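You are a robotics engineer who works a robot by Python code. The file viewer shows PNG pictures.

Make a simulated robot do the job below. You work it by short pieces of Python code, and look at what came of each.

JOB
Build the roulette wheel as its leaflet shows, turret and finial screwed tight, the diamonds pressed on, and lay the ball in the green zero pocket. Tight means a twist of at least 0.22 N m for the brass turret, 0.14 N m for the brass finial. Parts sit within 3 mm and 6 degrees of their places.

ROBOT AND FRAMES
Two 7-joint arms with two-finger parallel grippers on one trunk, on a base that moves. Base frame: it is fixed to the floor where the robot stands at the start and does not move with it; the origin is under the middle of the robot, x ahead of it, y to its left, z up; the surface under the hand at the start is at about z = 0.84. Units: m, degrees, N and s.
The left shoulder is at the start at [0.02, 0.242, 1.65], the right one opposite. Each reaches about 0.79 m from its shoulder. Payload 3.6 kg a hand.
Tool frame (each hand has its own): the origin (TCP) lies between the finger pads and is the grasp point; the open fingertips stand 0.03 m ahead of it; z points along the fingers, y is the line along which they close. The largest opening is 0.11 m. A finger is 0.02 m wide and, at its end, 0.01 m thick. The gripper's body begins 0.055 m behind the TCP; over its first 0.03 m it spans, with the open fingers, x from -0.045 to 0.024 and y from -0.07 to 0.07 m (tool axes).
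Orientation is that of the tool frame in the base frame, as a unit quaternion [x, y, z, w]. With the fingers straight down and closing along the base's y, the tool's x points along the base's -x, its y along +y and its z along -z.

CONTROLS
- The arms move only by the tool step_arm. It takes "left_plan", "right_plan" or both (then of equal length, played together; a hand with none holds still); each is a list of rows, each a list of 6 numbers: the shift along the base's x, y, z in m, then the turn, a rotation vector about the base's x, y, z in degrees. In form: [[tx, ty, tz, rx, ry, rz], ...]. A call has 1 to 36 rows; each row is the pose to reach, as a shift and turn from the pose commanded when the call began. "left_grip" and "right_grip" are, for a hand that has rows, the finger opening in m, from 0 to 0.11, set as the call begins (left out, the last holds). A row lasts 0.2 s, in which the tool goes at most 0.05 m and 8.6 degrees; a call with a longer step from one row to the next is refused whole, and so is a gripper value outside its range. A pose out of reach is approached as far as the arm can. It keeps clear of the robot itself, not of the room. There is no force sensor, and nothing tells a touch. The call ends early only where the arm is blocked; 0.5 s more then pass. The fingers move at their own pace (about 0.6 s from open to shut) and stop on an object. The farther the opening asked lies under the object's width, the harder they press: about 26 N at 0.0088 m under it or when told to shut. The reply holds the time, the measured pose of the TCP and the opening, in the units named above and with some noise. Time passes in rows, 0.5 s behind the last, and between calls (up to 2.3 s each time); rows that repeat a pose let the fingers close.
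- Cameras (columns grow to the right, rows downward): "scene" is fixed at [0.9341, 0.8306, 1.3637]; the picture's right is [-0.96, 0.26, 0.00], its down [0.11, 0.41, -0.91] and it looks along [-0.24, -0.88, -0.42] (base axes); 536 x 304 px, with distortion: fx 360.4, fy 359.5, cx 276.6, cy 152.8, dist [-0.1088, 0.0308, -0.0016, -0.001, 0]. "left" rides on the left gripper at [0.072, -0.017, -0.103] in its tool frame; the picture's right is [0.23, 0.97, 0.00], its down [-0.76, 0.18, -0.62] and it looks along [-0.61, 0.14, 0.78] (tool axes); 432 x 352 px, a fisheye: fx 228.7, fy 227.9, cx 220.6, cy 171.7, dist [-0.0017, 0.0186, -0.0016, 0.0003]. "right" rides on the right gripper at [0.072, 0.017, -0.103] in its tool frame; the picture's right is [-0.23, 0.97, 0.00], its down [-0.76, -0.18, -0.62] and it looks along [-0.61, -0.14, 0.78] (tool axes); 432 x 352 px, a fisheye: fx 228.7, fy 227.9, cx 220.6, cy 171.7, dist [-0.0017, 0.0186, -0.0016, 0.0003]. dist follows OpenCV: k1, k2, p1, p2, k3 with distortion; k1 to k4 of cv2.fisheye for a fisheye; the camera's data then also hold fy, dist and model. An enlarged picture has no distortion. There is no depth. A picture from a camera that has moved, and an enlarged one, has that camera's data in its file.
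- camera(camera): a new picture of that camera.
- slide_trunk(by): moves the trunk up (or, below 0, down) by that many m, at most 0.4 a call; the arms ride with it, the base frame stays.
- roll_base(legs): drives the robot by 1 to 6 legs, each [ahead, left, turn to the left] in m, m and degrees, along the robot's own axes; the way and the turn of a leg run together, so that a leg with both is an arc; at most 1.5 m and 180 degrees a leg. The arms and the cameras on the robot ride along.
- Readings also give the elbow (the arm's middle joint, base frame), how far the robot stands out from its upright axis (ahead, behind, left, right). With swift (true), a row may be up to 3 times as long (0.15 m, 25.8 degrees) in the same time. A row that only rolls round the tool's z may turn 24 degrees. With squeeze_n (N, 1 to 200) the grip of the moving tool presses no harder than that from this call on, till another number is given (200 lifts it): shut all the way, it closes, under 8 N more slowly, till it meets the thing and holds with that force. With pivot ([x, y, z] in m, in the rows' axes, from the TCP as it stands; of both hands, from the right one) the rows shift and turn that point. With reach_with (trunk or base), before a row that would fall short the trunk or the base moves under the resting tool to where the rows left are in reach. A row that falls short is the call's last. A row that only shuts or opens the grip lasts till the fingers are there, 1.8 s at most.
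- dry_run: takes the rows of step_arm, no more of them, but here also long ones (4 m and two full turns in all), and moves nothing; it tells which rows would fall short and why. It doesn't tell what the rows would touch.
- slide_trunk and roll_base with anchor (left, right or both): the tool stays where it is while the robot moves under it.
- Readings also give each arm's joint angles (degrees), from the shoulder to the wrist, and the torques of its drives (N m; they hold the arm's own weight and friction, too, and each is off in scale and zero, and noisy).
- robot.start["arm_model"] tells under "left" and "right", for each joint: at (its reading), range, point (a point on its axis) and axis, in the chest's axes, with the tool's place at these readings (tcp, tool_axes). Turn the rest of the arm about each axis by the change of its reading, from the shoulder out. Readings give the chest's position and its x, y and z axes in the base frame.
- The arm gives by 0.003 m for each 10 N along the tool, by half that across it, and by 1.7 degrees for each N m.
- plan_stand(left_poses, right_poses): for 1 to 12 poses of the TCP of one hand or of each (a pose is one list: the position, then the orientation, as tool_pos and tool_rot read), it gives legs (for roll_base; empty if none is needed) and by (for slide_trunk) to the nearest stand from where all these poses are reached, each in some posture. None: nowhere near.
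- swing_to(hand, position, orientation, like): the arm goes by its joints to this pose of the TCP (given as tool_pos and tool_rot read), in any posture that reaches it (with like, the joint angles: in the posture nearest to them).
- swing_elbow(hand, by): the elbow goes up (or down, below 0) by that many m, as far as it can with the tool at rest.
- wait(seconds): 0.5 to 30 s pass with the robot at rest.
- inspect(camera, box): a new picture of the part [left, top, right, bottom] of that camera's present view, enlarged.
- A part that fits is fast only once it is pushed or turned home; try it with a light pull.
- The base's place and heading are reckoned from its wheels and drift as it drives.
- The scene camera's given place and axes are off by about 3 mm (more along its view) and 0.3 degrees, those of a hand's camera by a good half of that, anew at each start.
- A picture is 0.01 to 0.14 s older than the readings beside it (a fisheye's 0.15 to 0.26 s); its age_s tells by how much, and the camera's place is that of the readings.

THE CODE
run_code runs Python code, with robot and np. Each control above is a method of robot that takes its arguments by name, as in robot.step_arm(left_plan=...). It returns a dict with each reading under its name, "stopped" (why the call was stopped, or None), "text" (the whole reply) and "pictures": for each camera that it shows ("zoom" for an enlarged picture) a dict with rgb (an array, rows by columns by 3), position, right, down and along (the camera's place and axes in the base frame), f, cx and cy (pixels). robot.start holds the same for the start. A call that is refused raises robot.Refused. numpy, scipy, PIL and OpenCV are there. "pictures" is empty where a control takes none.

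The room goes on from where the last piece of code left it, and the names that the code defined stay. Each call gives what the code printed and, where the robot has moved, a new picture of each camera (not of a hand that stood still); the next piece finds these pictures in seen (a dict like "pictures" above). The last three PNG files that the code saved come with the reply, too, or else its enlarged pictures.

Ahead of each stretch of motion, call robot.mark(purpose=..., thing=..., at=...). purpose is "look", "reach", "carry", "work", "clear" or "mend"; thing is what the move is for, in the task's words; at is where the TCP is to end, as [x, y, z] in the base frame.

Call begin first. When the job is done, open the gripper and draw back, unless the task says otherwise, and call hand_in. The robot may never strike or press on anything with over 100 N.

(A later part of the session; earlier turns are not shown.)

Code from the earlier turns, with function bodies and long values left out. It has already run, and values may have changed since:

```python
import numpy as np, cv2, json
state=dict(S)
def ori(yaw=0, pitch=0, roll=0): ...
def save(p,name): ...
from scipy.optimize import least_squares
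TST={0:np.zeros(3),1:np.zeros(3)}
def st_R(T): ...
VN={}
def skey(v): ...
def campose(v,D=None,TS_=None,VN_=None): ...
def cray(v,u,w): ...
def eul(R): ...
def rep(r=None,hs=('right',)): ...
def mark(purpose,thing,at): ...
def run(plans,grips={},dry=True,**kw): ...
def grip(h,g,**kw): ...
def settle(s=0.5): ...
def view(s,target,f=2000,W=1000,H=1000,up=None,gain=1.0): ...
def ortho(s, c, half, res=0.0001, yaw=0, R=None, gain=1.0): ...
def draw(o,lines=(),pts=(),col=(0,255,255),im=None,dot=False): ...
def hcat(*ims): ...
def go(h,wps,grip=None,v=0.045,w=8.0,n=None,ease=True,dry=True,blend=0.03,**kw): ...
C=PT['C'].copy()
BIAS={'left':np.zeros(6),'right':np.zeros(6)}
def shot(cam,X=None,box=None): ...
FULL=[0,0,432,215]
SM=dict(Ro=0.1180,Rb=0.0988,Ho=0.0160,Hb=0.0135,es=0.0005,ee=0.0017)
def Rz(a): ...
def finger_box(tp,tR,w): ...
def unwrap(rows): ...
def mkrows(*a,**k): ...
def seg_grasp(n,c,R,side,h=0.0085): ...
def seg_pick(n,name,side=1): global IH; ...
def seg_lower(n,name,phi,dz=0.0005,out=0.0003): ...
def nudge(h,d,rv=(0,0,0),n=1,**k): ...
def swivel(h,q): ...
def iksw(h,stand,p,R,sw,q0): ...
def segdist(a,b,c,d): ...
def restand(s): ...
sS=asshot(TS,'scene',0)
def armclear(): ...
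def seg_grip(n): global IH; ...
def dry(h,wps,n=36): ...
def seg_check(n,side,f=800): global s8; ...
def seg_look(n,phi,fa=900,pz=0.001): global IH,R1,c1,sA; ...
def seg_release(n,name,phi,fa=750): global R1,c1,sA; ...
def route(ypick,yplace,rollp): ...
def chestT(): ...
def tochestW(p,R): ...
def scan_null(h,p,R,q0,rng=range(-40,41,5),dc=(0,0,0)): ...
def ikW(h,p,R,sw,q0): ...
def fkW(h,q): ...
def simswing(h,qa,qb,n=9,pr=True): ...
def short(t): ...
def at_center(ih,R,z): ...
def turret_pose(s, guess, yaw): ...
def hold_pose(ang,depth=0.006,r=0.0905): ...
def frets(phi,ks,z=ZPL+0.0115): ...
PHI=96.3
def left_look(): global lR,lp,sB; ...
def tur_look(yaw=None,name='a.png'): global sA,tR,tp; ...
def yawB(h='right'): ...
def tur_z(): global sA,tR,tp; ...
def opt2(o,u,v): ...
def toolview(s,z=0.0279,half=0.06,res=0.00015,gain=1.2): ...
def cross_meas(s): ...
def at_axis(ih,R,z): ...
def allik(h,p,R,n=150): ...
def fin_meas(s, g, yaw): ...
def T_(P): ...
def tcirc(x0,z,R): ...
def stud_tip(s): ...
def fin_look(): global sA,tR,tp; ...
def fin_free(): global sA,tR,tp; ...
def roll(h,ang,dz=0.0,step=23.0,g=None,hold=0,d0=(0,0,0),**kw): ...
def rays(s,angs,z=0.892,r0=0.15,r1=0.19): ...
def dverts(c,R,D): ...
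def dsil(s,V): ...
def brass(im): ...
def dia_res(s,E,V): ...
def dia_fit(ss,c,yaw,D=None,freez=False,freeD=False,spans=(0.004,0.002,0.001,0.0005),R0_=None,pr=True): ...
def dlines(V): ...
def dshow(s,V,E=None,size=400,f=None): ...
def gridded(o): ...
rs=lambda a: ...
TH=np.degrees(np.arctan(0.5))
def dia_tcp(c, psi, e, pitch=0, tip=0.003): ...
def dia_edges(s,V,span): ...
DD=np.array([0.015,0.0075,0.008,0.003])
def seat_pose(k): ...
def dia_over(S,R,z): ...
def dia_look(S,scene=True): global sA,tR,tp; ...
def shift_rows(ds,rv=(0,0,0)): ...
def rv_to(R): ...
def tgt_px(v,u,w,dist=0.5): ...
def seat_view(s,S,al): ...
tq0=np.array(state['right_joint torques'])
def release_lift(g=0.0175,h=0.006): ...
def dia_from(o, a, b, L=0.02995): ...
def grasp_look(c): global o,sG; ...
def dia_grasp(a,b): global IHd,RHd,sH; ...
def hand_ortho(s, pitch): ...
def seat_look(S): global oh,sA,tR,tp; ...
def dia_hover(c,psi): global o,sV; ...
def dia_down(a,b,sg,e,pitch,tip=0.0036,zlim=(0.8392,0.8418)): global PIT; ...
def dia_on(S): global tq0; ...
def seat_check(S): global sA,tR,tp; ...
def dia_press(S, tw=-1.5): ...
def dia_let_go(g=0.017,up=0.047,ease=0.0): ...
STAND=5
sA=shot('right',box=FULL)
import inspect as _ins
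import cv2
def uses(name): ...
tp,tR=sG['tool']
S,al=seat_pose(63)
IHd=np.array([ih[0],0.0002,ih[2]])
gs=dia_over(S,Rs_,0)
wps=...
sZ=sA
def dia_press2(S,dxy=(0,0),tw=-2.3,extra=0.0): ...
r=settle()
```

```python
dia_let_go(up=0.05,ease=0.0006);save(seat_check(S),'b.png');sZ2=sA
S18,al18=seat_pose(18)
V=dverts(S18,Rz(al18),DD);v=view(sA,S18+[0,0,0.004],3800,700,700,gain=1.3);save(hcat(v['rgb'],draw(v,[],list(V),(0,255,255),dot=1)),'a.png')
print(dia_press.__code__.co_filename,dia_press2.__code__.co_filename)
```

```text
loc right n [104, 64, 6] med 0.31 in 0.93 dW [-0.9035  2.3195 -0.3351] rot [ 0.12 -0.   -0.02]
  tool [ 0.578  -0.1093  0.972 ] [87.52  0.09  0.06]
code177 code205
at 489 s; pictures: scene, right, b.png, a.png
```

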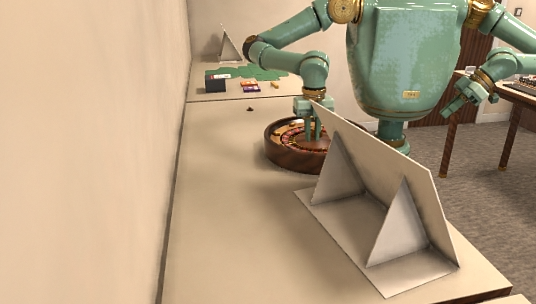

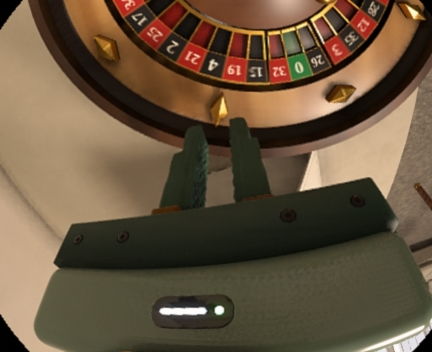

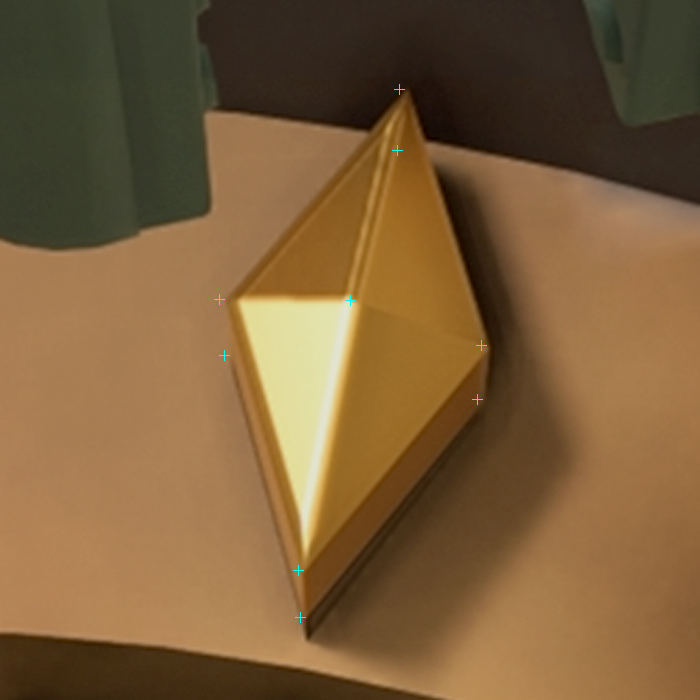

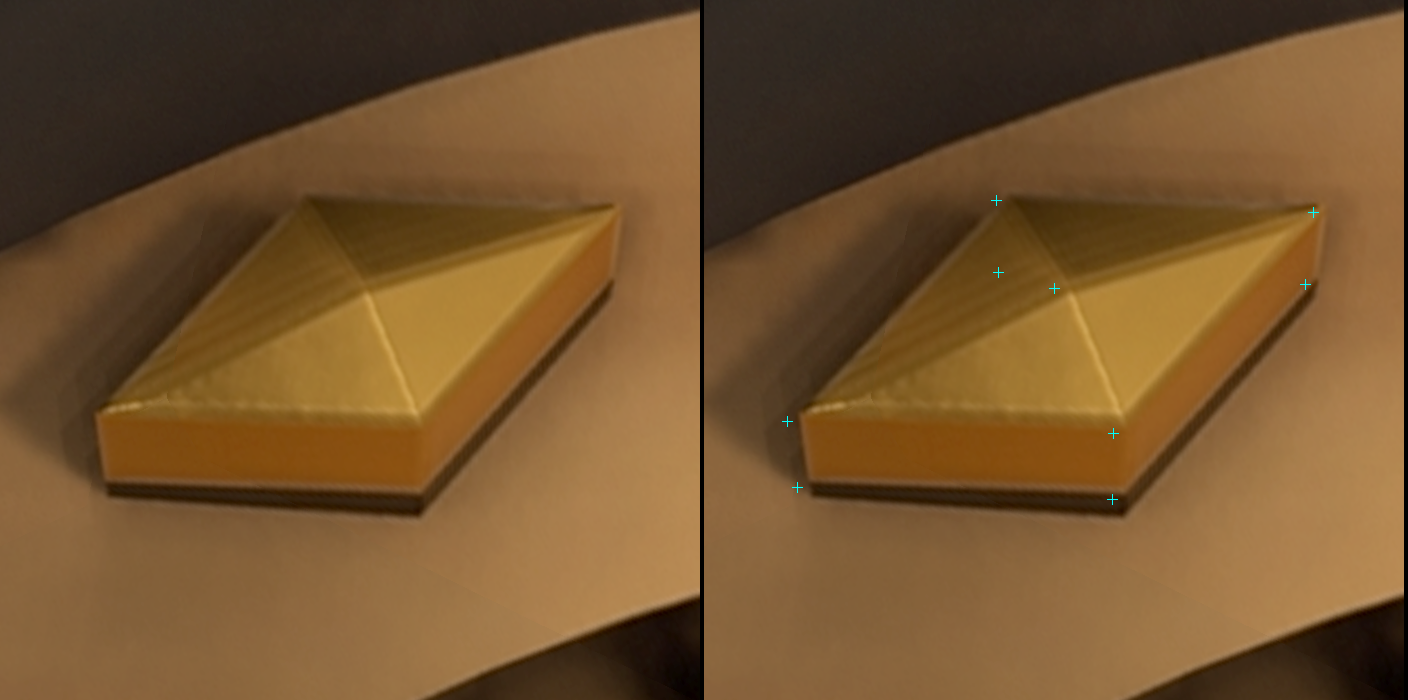

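```python
S,al=seat_pose(18);PIT=6
gs,Rs_=dia_tcp(S,al-TH,0.005,PIT,0.0038);IHd=Rs_.inv().apply(S-gs);print(gs,IHd)
mark('reach','diamond',gs)
wps=[(np.array([0.625,-0.165,0.968]),ori(84,4)),(gs+[0,0,0.03],Rs_),(gs+[0,0,0.016],Rs_)]
go('right',wps,v=0.035,blend=0.015);r=settle();rep(r);e_=seat_look(S)
```

```text
[ 0.6475 -0.1979  0.9255] [-0.0046 -0.      0.0341]
t=490.7 
  right [ 0.6465 -0.1976  0.9422] [81.73  6.04  0.15] w=0.0167 j [-44, 55, 27, 126, 84, -94, 41] elb [ 0.642 -0.506  1.174] tq [1.51, 7.41, 5.29, 3.11, -0.12, -0.03, 0.08]
loc right n [81, 28, 3] med 0.28 in 0.96 dW [-0.102   2.2107 -0.6173] rot [ 0.    0.08 -0.07]
  tool [ 0.6472 -0.1979  0.9417] [81.67  5.91  0.21]
  underside off the seat (mm) [-0.39 -0.13 16.19]
at 491 s; pictures: scene, right, a.png
```

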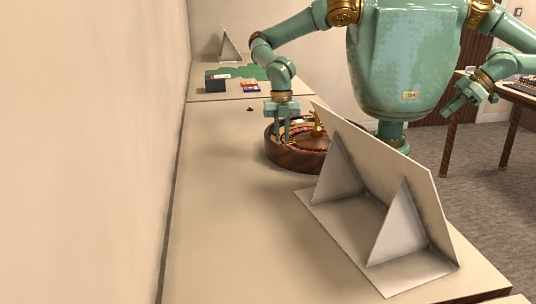

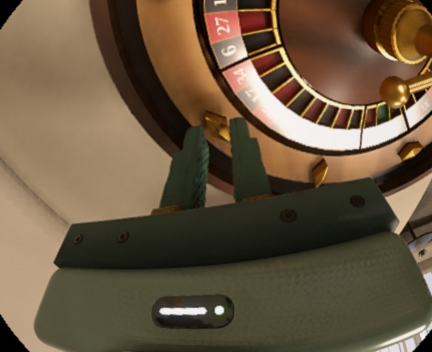

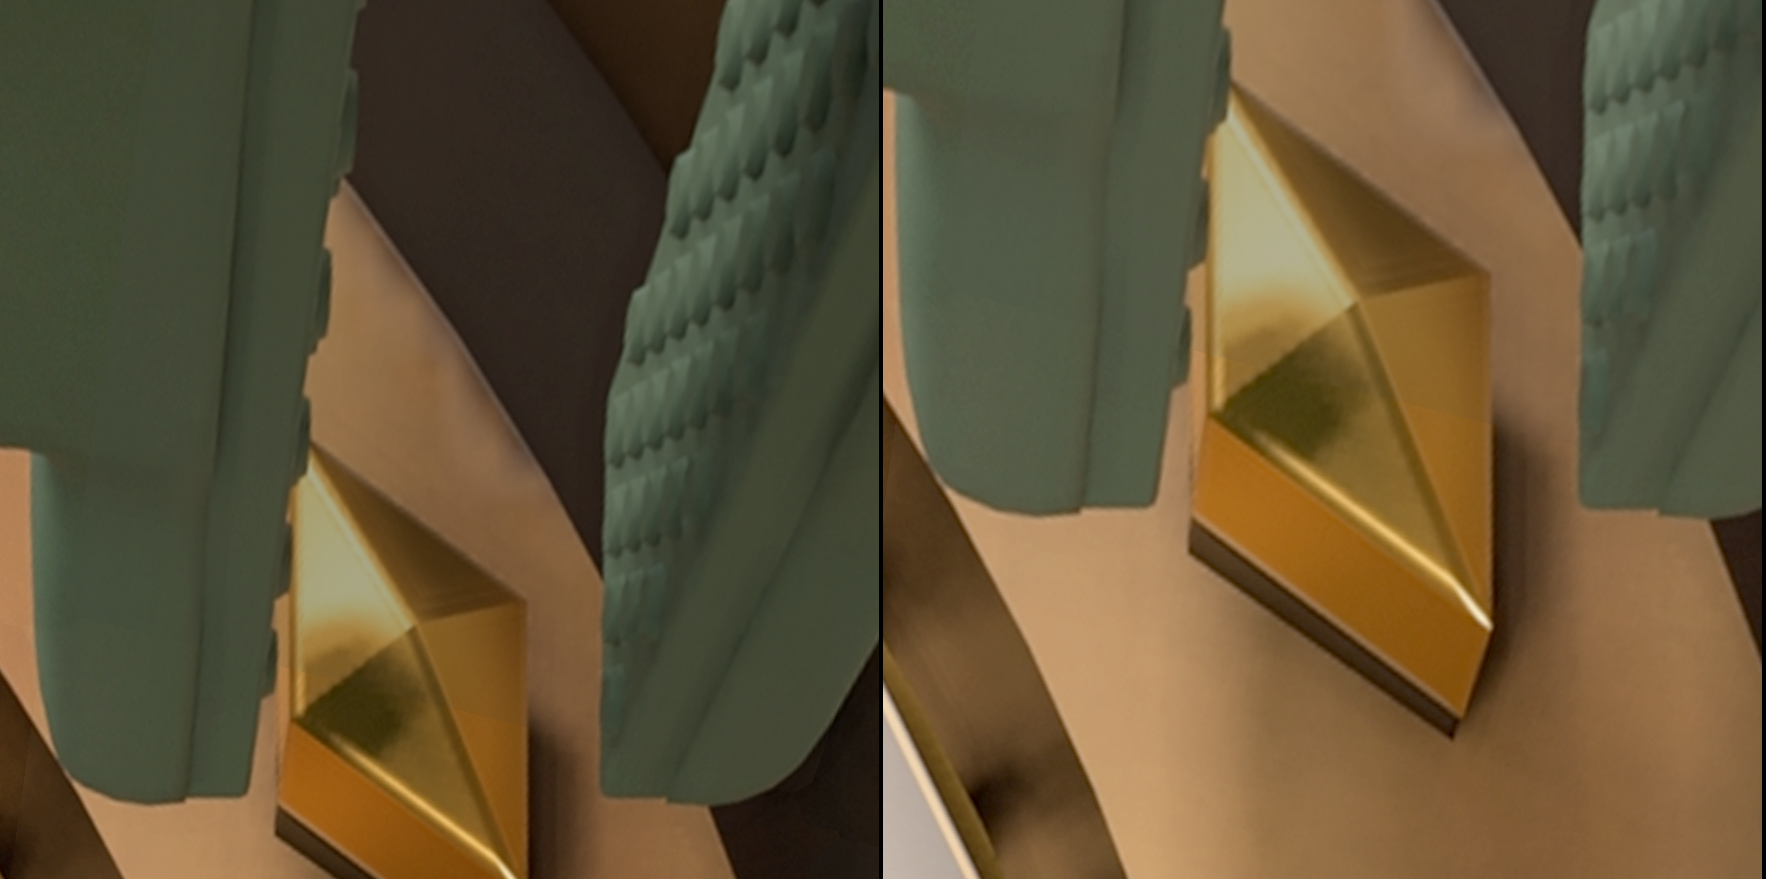

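```python
IHd=IHd+[0.0003,0.0002,0]
rv=rv_to(Rs_);d=dia_over(S,Rs_,0)-tp+Rs_.apply([0,-0.0002,0])
run({'right':shift_rows([[d[0],d[1],d[2]+z] for z in(0.011,0.005,0.0015,0.0)],rv)},dry=False);r=settle();tq0=np.array(state['right_joint torques']);e_=seat_look(S)
```

```text
loc right n [71, 26, 0] med 0.27 in 1.00 dW [-0.3335  2.8709 -0.7006] rot [ 0.01  0.01 -0.  ]
  tool [ 0.6482 -0.1965  0.927 ] [81.78  5.94 -0.44]
  underside off the seat (mm) [0.71 1.05 1.51]
at 492 s; pictures: scene, right, a.png
```

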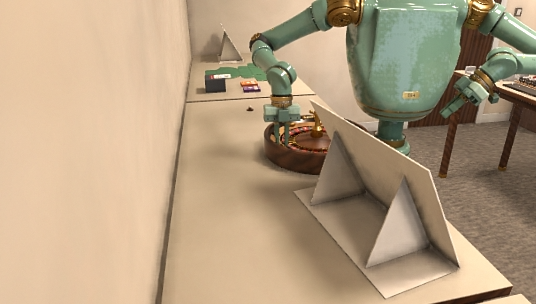

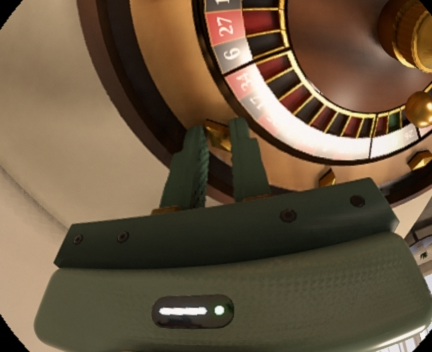

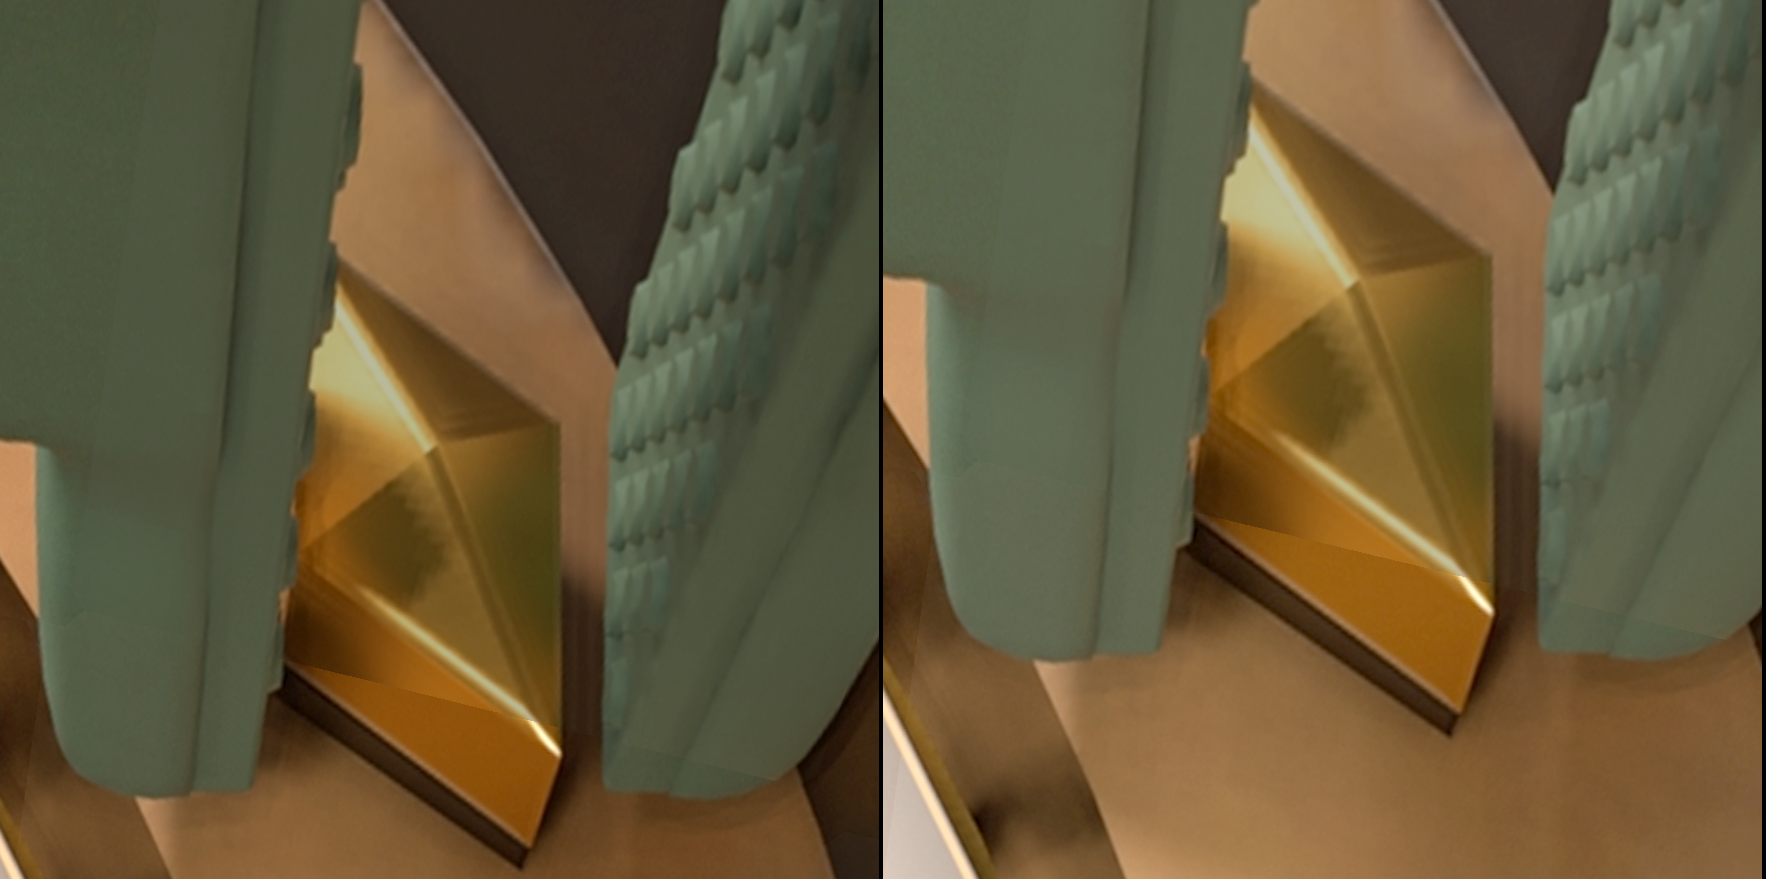

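```python
mark('work','diamond',gs);sPrev=sA
d=Rz(81.7).apply([-0.0008,0.0003,0])+[0,0,-0.0013]
nudge('right',d);grip('right',0.0);print('w',state['right_gripper_width'],(np.array(state['right_joint torques'])-tq0).round(2))
rows=shift_rows([[0,0,z] for z in(-0.003,-0.0066,-0.0066,-0.0048,-0.0036)])
piv=st_R(TST[STAND]).T@(tR.apply(IHd));rows.append(rows[-1][:3]+[0,0,-2.3])
run({'right':rows},dry=False,pivot=[float(x) for x in piv]);print((np.array(state['right_joint torques'])-tq0).round(2))
r=settle();print((np.array(state['right_joint torques'])-tq0).round(2));e_=seat_look(S)
a_=ortho(sPrev,S+[0,0,0.008],0.022,0.00005,yaw=eul(Rs_)[0],gain=1.5)['rgb'];b_=ortho(sA,S+[0,0,0.008],0.022,0.00005,yaw=eul(Rs_)[0],gain=1.5)['rgb']
save(hcat(a_,b_),'a.png')
```

```text
w 0.0128 [-0.94  0.38 -0.51 -0.44  0.02 -0.2   0.02]
[-1.78 -1.17 -2.36 -1.7   0.44  0.09  0.37]
[-1.73 -1.23 -2.29 -1.42  0.24  0.16  0.35]
loc right n [70, 22, 0] med 0.26 in 1.00 dW [-0.9779  1.8655  0.3301] rot [ 0.03  0.06 -0.05]
  tool [ 0.6473 -0.1969  0.926 ] [80.17  6.27 -0.55]
  underside off the seat (mm) [0.16 0.78 0.5 ]
at 495 s; pictures: scene, right, a.png
```

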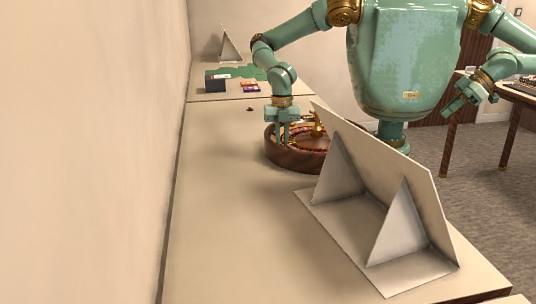

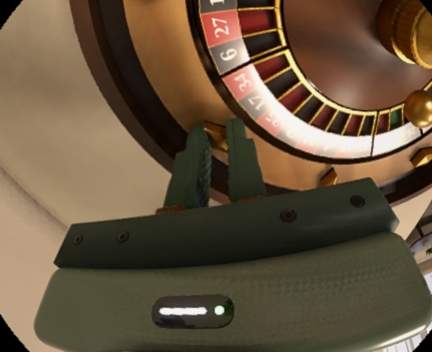

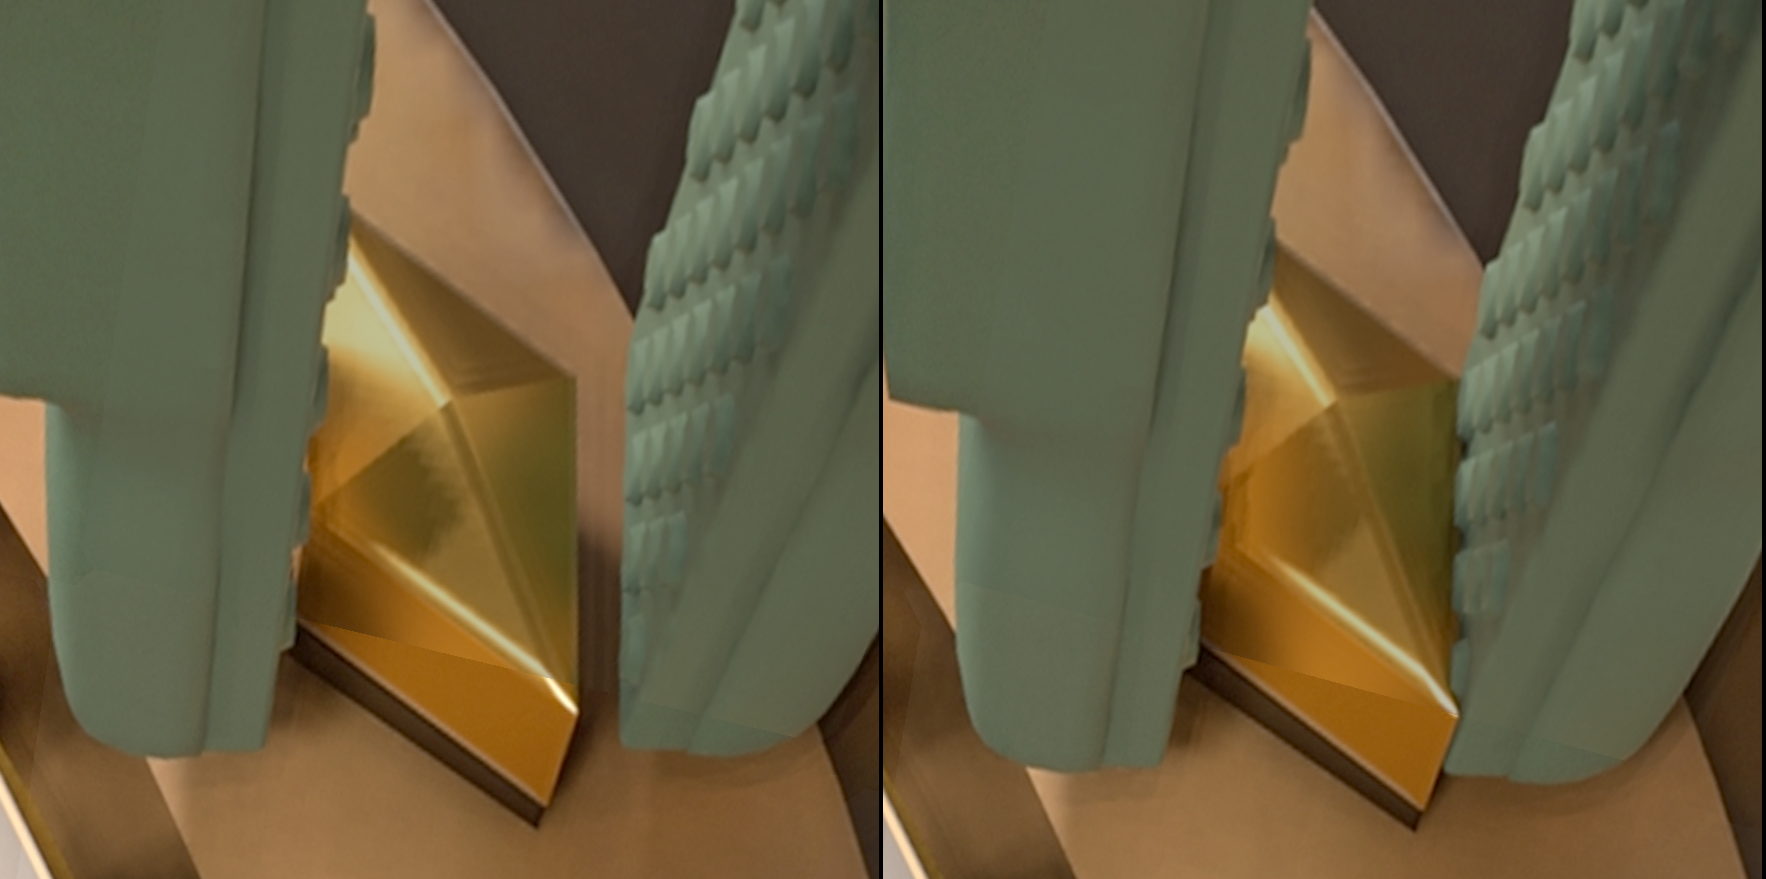

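```python
PK=np.array([C[0]+0.0875*np.cos(np.radians(PHI)),C[1]+0.0875*np.sin(np.radians(PHI)),0.8835])
ims=[]
for s_ in (sZ,sZ2):
    o_=ortho(s_,PK,0.03,0.00007,yaw=PHI,gain=1.3);im=o_['rgb'].copy();n=im.shape[0]
    cv2.drawMarker(im,(n//2,n//2),(0,255,255),cv2.MARKER_CROSS,20,1);ims.append(im)
save(hcat(*ims),'a.png')
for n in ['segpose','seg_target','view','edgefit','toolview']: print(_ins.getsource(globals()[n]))
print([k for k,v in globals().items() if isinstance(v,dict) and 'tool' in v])
```

```text
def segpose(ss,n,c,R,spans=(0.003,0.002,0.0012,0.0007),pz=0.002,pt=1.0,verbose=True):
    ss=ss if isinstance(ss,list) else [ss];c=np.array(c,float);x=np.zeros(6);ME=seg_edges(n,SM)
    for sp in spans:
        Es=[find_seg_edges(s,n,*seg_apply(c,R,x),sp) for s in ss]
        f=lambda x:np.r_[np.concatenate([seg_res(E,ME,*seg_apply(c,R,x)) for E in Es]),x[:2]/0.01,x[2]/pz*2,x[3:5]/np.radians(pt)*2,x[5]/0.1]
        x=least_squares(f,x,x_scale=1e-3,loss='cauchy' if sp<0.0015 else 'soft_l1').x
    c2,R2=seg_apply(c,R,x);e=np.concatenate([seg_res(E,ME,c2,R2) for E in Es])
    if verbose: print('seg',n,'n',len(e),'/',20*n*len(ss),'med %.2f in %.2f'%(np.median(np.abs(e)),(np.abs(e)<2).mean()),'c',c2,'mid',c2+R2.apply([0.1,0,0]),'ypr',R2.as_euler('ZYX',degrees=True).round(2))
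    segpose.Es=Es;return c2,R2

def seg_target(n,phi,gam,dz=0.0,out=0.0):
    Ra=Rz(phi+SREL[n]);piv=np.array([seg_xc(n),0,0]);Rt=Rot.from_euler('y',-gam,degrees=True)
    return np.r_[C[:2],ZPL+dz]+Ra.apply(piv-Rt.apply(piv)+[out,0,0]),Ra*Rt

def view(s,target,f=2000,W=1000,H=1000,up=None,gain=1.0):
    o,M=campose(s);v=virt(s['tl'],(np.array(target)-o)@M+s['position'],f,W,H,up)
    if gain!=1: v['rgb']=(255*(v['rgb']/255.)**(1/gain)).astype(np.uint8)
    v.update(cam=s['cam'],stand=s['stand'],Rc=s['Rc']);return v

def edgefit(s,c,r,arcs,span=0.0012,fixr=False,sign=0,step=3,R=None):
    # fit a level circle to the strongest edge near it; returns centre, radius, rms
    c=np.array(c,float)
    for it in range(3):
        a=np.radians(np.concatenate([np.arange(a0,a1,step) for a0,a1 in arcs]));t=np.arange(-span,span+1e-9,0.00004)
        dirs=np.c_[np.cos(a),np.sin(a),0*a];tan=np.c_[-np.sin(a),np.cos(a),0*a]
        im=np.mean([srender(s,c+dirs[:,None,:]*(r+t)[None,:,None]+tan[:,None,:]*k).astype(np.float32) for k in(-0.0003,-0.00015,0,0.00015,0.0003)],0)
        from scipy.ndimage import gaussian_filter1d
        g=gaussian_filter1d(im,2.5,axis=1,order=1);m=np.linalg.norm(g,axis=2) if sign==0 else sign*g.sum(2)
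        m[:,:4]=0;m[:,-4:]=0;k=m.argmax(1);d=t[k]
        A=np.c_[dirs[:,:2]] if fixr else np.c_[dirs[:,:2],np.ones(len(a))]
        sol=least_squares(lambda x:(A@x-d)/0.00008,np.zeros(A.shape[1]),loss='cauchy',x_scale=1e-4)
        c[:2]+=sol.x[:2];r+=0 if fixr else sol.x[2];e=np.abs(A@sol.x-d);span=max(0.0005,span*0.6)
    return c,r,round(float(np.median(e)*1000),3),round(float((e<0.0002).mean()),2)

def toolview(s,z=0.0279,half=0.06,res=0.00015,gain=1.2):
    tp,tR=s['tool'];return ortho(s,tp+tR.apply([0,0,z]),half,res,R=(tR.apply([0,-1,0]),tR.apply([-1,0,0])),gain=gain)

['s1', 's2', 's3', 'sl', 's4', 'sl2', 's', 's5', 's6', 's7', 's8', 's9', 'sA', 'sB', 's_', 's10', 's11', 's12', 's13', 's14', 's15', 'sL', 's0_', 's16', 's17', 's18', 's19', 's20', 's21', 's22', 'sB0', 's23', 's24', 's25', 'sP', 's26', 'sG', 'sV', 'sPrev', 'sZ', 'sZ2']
at 495 s; pictures: a.png
```

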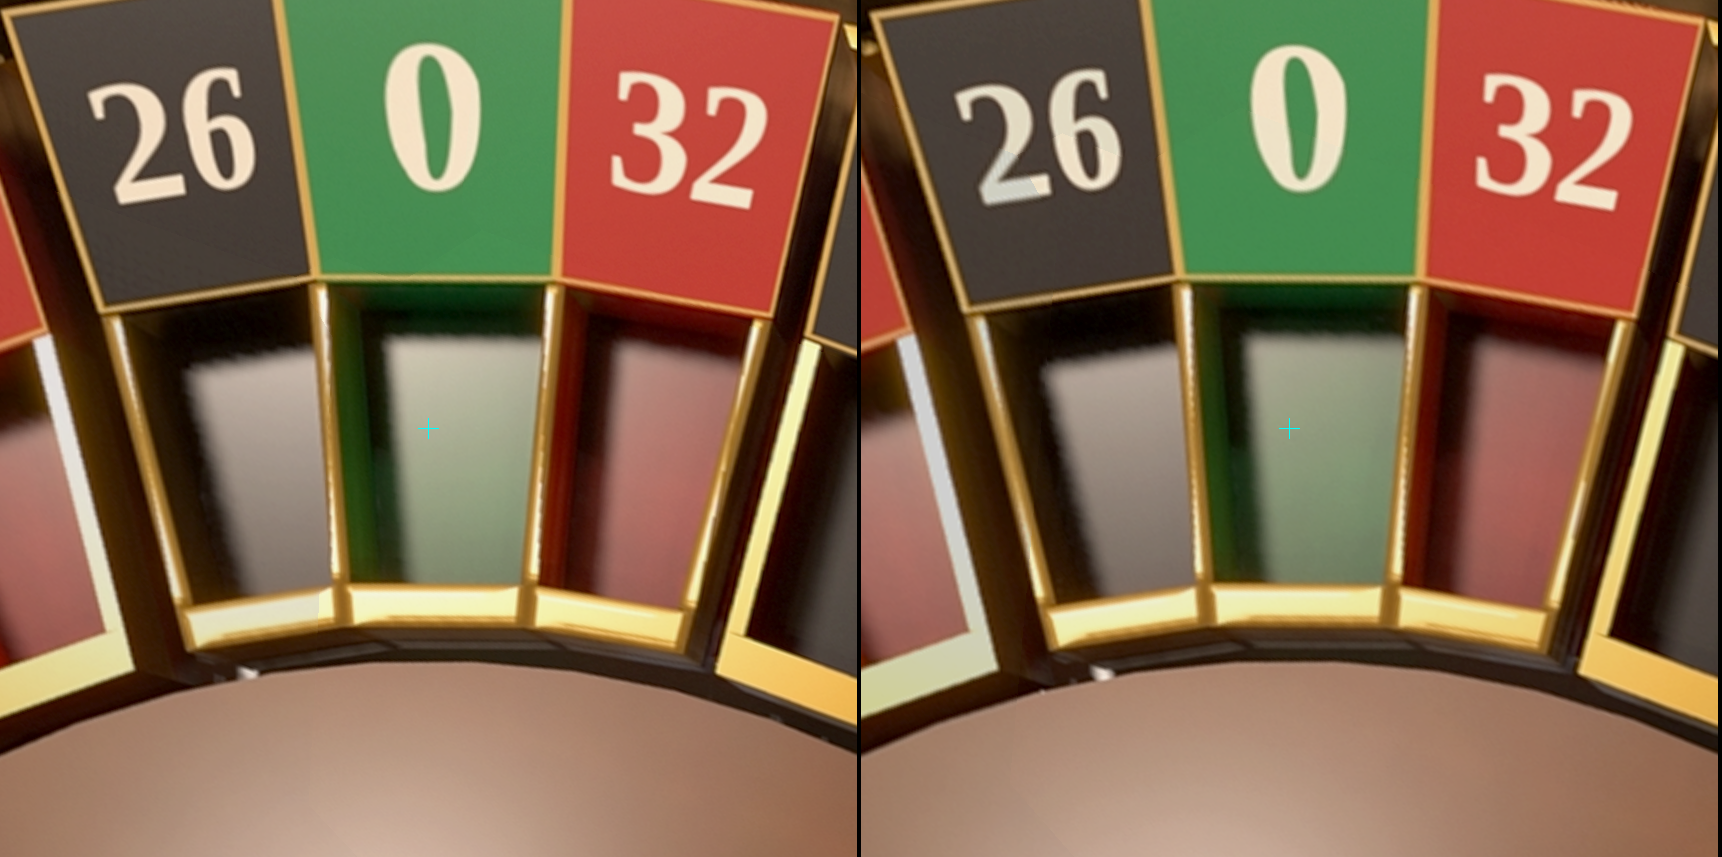

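```python
B0=np.array([0.6456,-0.7457,0.858]);cand=[]
for k,v in list(globals().items()):
    if isinstance(v,dict) and 'tool' in v and 'tl' in v:
        try:
            o_,M_=campose(v);ax=M_@np.array(v['along']);dv=B0-o_;an=np.degrees(np.arccos(ax@dv/np.linalg.norm(dv)))
            cand.append((round(float(np.linalg.norm(dv)),3),round(float(an)),k,round(float(np.degrees(np.arcsin(-dv[2]/np.linalg.norm(dv)))))))
        except Exception as ex: print(k,ex)
cand=sorted([c_ for c_ in cand if c_[1]<55]);print(cand)
ims=[view(globals()[k],B0,d_*12000,500,500,gain=1.2)['rgb'] for d_,a_,k,e_2 in cand[:4]]
save(hcat(*ims),'a.png');print(SM);print(robot.start['arm_model']['right'])
```

```text
s1 'along'
s2 'along'
s3 'along'
sl 'along'
s4 'along'
sl2 'along'
s 'along'
s5 'along'
s6 'along'
s7 'along'
s8 'along'
s9 'along'
sA 'along'
sB 'along'
s_ 'along'
s10 'along'
s11 'along'
s12 'along'
s13 'along'
s14 'along'
s15 'along'
sL 'along'
s0_ 'along'
s16 'along'
s17 'along'
s18 'along'
s19 'along'
s20 'along'
s21 'along'
s22 'along'
sB0 'along'
s23 'along'
s24 'along'
s25 'along'
sP 'along'
s26 'along'
sG 'along'
sV 'along'
sPrev 'along'
sZ 'along'
sZ2 'along'
[]
Traceback (most recent call last):
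  File "code212", line 10, in <module>
    save(hcat(*ims),'a.png');print(SM);print(robot.start['arm_model']['right'])
         ~~~~^^^^^^
  File "code22", line 69, in hcat
    H=max(i.shape[0] for i in ims);return np.hstack([np.pad(i,((0,H-i.shape[0]),(0,4),(0,0))) for i in ims])
ValueError: max() iterable argument is empty
at 495 s; pictures: none, as the robot has not moved
```

```python
cand=[]
for k,v in list(globals().items()):
    if isinstance(v,dict) and 'tool' in v and 'tl' in v and v.get('cam')!='scene':
        o_,M_=campose(v);dv=B0-o_
        vv=view(v,B0,float(np.linalg.norm(dv))*1500,60,60)['rgb']
        if vv.mean()>40 and vv.std()>6 and (vv.max(2)<5).mean()<0.05: cand.append((round(float(np.linalg.norm(dv)),3),k,round(float(np.degrees(np.arcsin(-dv[2]/np.linalg.norm(dv)))))))
cand=sorted(cand);print(cand)
ims=[view(globals()[k],B0,d_*9000,400,400,gain=1.2)['rgb'] for d_,k,e_2 in cand[:8]]
save(np.vstack([hcat(*ims[:4]),hcat(*(ims[4:]+ims[:4])[:4])]),'a.png');print(SM);print([(j['range']) for j in robot.start['arm_model']['right']['joints']] if 'joints' in robot.start['arm_model']['right'] else robot.start['arm_model']['right'])
```

```text
[(0.217, 's21', 33), (0.218, 's22', 33), (0.246, 's20', 42), (0.282, 's11', 39), (0.345, 's5', 32), (0.9, 'sL', 11), (0.927, 'sl2', 13)]
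{'Ro': np.float64(0.11809470321475501), 'Rb': np.float64(0.09868923045961334), 'Ho': np.float64(0.015731020838544028), 'Hb': np.float64(0.011885176247275189), 'es': np.float64(0.00038762155885190425), 'ee': np.float64(0.0015968134432946192)}
{'at': [2.81, 23.55, -7.29, 99.57, 66.31, -122.42, 52.88], 'range': [[-66.0, 170.0], [-23.0, 147.0], [-147.0, 147.0], [2.0, 144.0], [-164.0, 164.0], [-164.0, 164.0], [-172.0, 172.0]], 'point': [[0.0196, -0.1735, 0.0003], [0.0196, -0.2415, 0.0003], [0.0238, -0.2789, -0.0854], [0.0626, -0.3628, -0.2854], [0.1583, -0.357, -0.2979], [0.3486, -0.3215, -0.2684], [0.3486, -0.3215, -0.3234]], 'axis': [[0.0, -1.0, 0.0001], [-0.9988, 0.0, -0.0493], [0.0452, -0.3996, -0.9156], [0.1072, -0.9093, 0.4022], [0.9719, 0.1812, 0.1506], [0.6897, -0.5229, -0.5009], [-0.0012, -0.0003, -1.0]], 'slides': [False, False, False, False, False, False, False], 'tcp': [0.3484, -0.3216, -0.4584], 'tool_axes': [[-1.0, 0.0002, 0.0012], [0.0002, 1.0, -0.0003], [-0.0012, -0.0003, -1.0]]}
at 495 s; pictures: a.png
```

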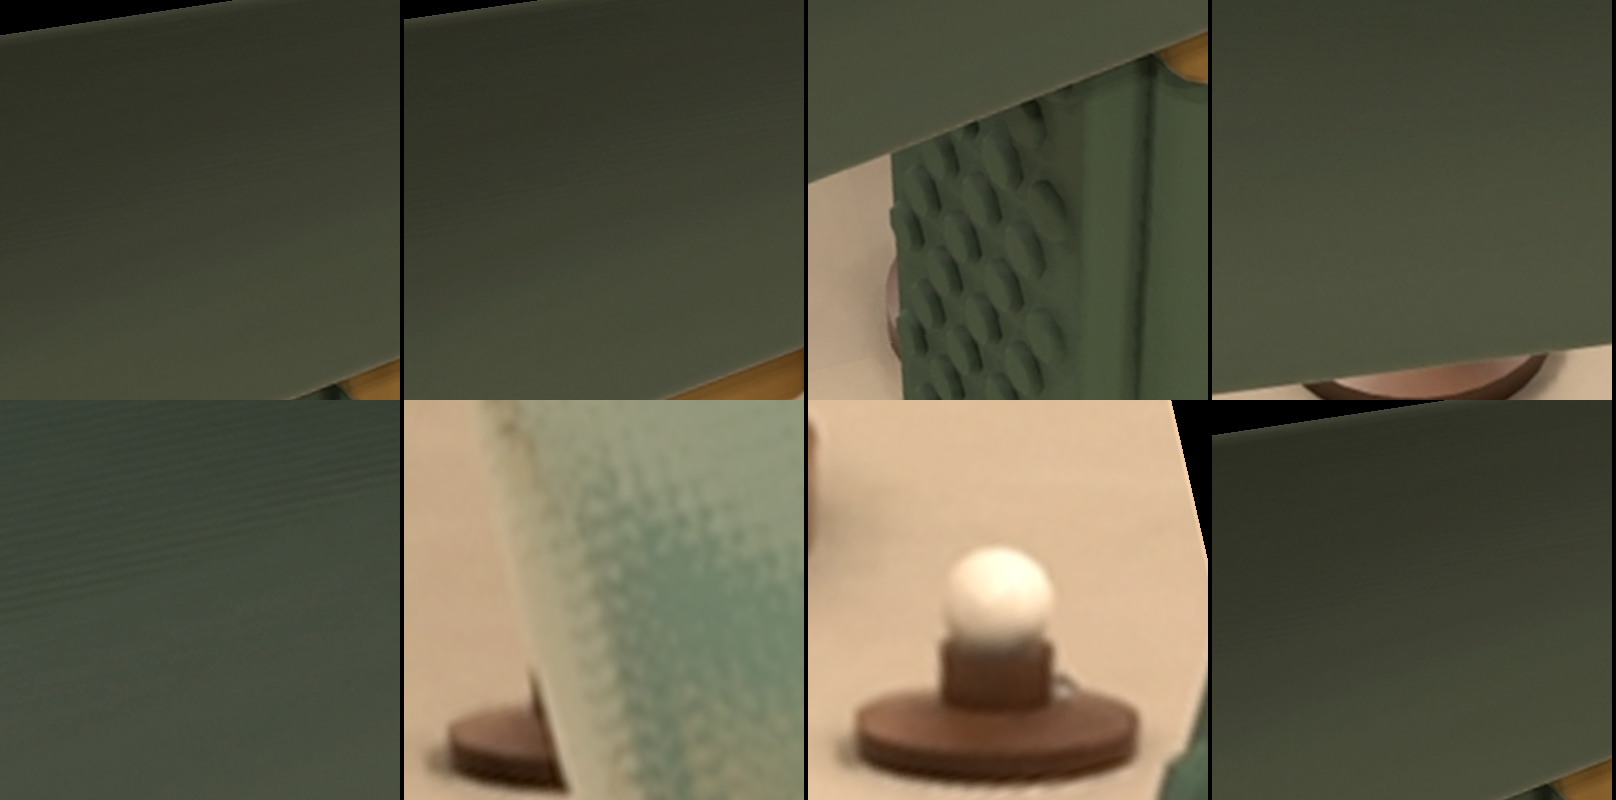

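```python
dia_let_go(up=0.052,ease=0.0006);save(seat_check(S),'b.png')
PHI=96.0;BP=-11.0;Rb=ori(PHI,BP);IHb=np.array([-0.0035,0.0002,0.0298-0.0028])
PK=np.array([C[0]+0.0895*np.cos(np.radians(PHI)),C[1]+0.0895*np.sin(np.radians(PHI)),0.8829])
gb=B0-Rb.apply(IHb);gp=PK+[0,0,0.005]-Rb.apply(IHb);print(gb,gp)
BIAS['right']=np.zeros(6)
wps=[(np.array([0.67,-0.30,0.975]),ori(86,2)),(np.array([0.67,-0.52,0.962]),ori(92,-6)),(gb+[0.003,0.03,0.055],Rb),(gb+[0,0,0.035],Rb)]
print(dry('right',wps))
print(dry('right',wps+[(gb,Rb),(gb+[0,0,0.04],Rb),(np.array([0.665,-0.5,0.962]),Rb),(np.array([0.665,-0.27,0.968]),Rb),(np.array([0.60,-0.15,0.965]),Rb),(gp+[0.0,0.002,0.04],Rb),(gp,Rb)]))
```

```text
loc right n [64, 61, 5] med 0.25 in 0.95 dW [-0.9912  2.1371 -0.1585] rot [ 0.03  0.09 -0.07]
  tool [ 0.6475 -0.1972  0.9728] [79.54  5.96 -0.19]
[ 0.6456 -0.744   0.8852] [ 0.5044 -0.1436  0.9151]
every row is in reach
every row is in reach
at 498 s; pictures: scene, right, b.png
```

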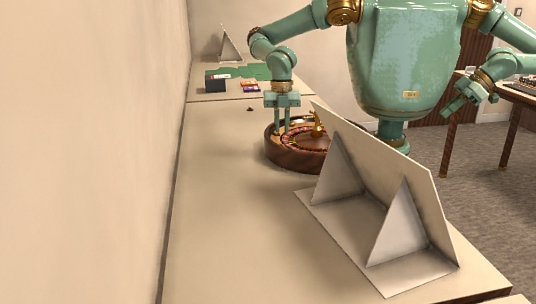

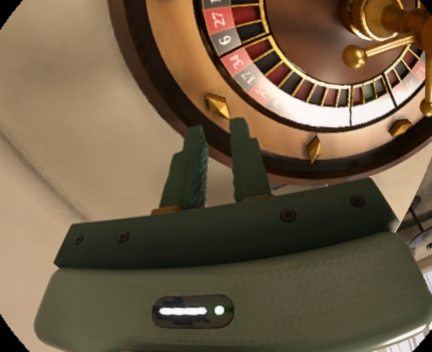

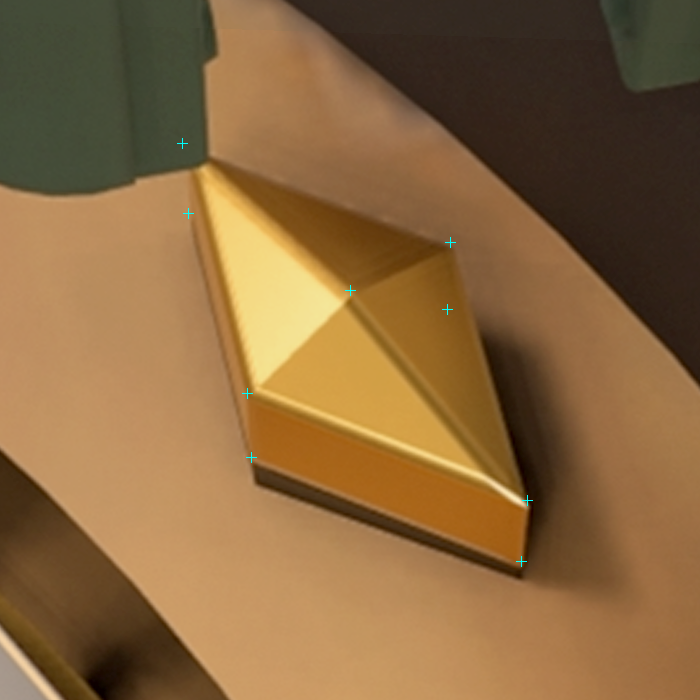

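```python
mark('reach','ball',gb)
go('right',wps,grip=0.026,v=0.045,blend=0.03);r=settle();rep(r);sV=shot('right',box=FULL)
vb=view(sV,B0,4500,900,900,gain=1.1); save(vb['rgb'],'a.png'); print(np.linalg.norm(campose(sV)[0]-B0))
```

```text
t=502.1 
  right [ 0.6447 -0.7437  0.9195] [ 95.79 -10.89   0.01] w=0.0258 j [-51, -2, 92, 87, 76, -103, -80] elb [ 0.372 -0.6    1.127] tq [-13.59, 3.53, 5.86, 3.37, -0.31, -0.09, 0.07]
0.18428637511145876
at 502 s; pictures: scene, right, a.png
```

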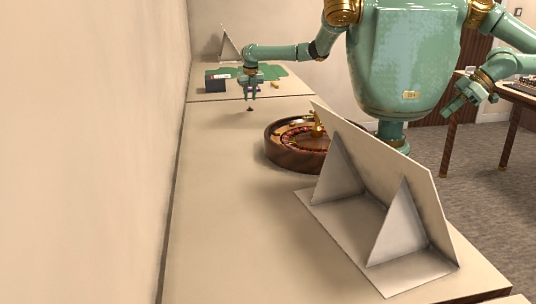

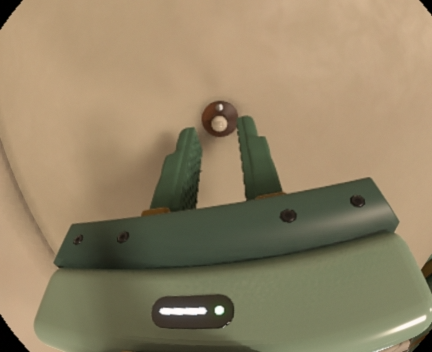

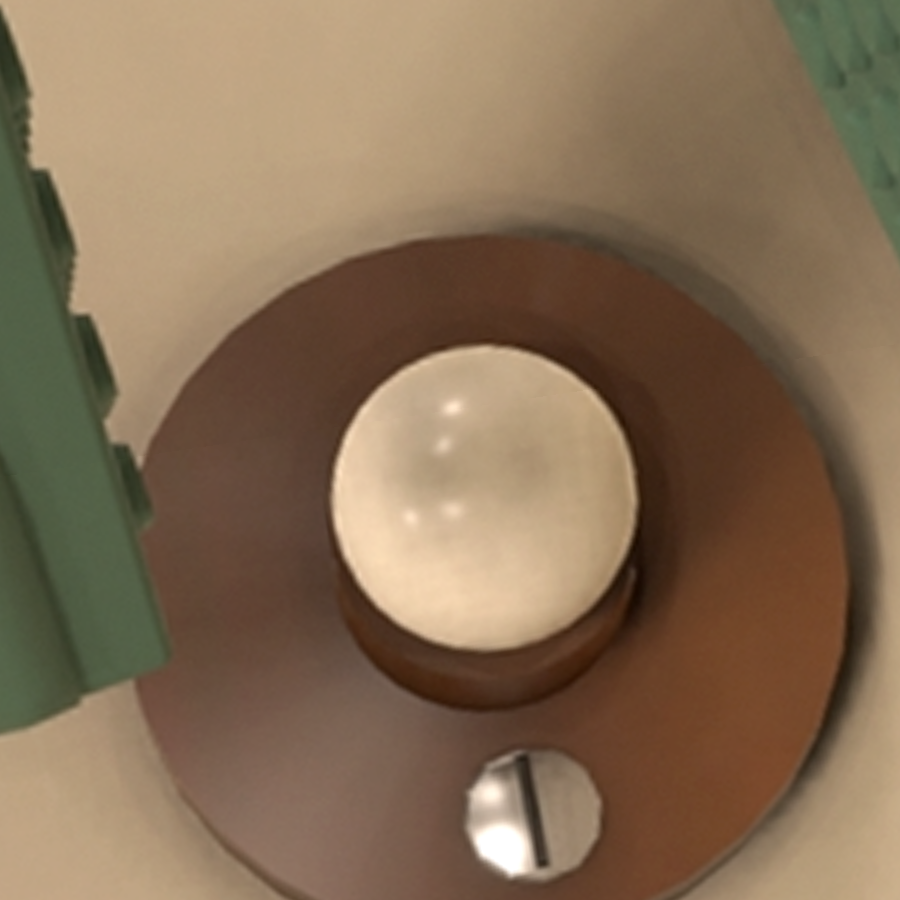

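```python
from scipy.ndimage import map_coordinates,gaussian_filter1d
def ballfit(s,X,D=0.0125,arcs=((0,360),),span=14,f=4500):
    for it in range(2):
        v=view(s,X,f,600,600);g=v['rgb'].astype(float).mean(2)
        if it==0:
            m=cv2.GaussianBlur(v['rgb'][:,:,2],(0,0),2)>0.55*np.percentile(v['rgb'][250:350,250:350,2],50)
            m=cv2.morphologyEx(m.astype(np.uint8),cv2.MORPH_OPEN,np.ones((15,15),np.uint8));nl,lab=cv2.connectedComponents(m);yy,xx=np.nonzero(lab==lab[300,300])
            cx,cy,rr=xx.mean(),yy.mean(),np.sqrt(len(xx)/np.pi)
        else: cx=cy=299.5
        for sp in (span,6):
            a=np.radians(np.concatenate([np.arange(a0,a1,3) for a0,a1 in arcs]));t=np.arange(-sp,sp,0.1)
            pr=map_coordinates(g,[cy+np.sin(a)[:,None]*(rr+t),cx+np.cos(a)[:,None]*(rr+t)],order=1);d=t[gaussian_filter1d(pr,10,axis=1,order=1).argmin(1)]
            x=least_squares(lambda x:x[0]*np.cos(a)+x[1]*np.sin(a)+x[2]-d,[0,0,0],loss='cauchy',f_scale=0.5).x;cx+=x[0];cy+=x[1];rr+=x[2]
        o_,dr=cray(v,cx,cy);dr=dr/np.linalg.norm(dr);X=o_+dr*(D/2/np.sin(np.arctan(rr/f)))
    im=v['rgb'].copy();cv2.circle(im,(int(round(cx*16)),int(round(cy*16))),int(rr*16),(0,255,255),1,cv2.LINE_AA,4)
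    return X,o_,dr,rr,im
o_,dr=cray(vb,485,497);X0=o_+dr/np.linalg.norm(dr)*0.1845
X,o_,dr,rr,im=ballfit(sV,X0);print(X,rr,o_+dr*(0.858-o_[2])/dr[2],'D at z .858',2*np.sin(np.arctan(rr/4500))*(0.858-o_[2])/dr[2])
sc=shot('scene',X=B0+[0,0,0.015]);VN[skey(sc)]=VN[skey(sS)]
vs=view(sc,B0+[0,0,0.02],10000,600,600);tp,tR=sV['tool']
save(hcat(im,draw(vs,finger_box(tp,tR,0.026),[X],(0,255,255))),'a.png')
```

```text
[ 0.6465 -0.7477  0.8568] 152.170981728113 [ 0.6464 -0.748   0.858 ] D at z .858 0.012418216197297454
at 502 s; pictures: a.png
```

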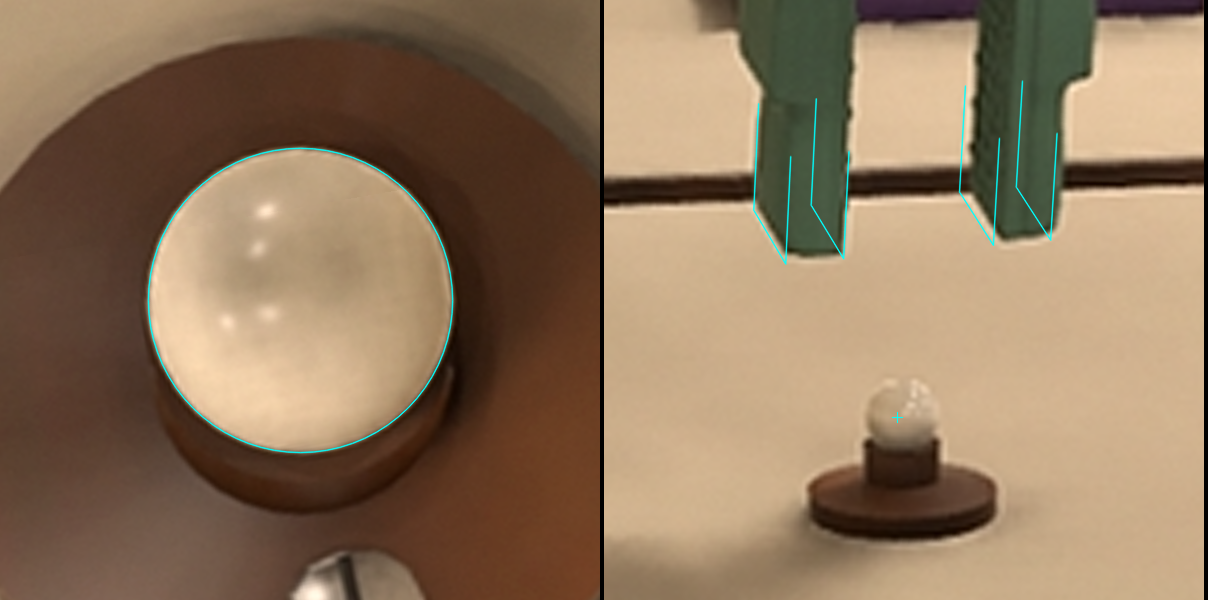

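```python
XB=np.array([0.6465,-0.7477,0.857]);gb=XB-Rb.apply(IHb);mark('reach','ball',gb)
d=gb-tp+[0,0,-0.0006];rv=rv_to(Rb)
run({'right':shift_rows([[d[0]*k,d[1]*k,d[2]+z] for k,z in((0.5,0.028),(1,0.016),(1,0.007),(1,0.002),(1,0))],rv)},dry=False);r=settle();rep(r)
def ball_look():
    global sG,tp,tR,X
    sG=shot('right',box=FULL);tp,tR=sG['tool']
    X,o_,dr,rr,im=ballfit(sG,tp+tR.apply(IHb),f=3600);print('ball',X,'in hand',(tR.inv().apply(X-tp)*1000).round(2))
    sc=shot('scene',X=XB+[0,0,0.01]);VN[skey(sc)]=VN[skey(sS)];vs=view(sc,XB+[0,0,0.008],12000,600,600)
    save(hcat(im,vs['rgb'],draw(vs,finger_box(tp,tR,state['right_gripper_width']),[X],(0,255,255))),'a.png')
ball_look()
```

```text
t=503.8 
  right [ 0.6467 -0.7467  0.8837] [ 95.75 -10.88   0.01] w=0.0258 j [-48, 0, 90, 81, 71, -96, -85] elb [ 0.382 -0.594  1.115] tq [-13.8, 3.86, 5.4, 3.37, -0.31, -0.1, 0.08]
ball [ 0.6461 -0.749   0.8572] in hand [-2.88  0.83 26.43]
at 504 s; pictures: scene, right, a.png
```

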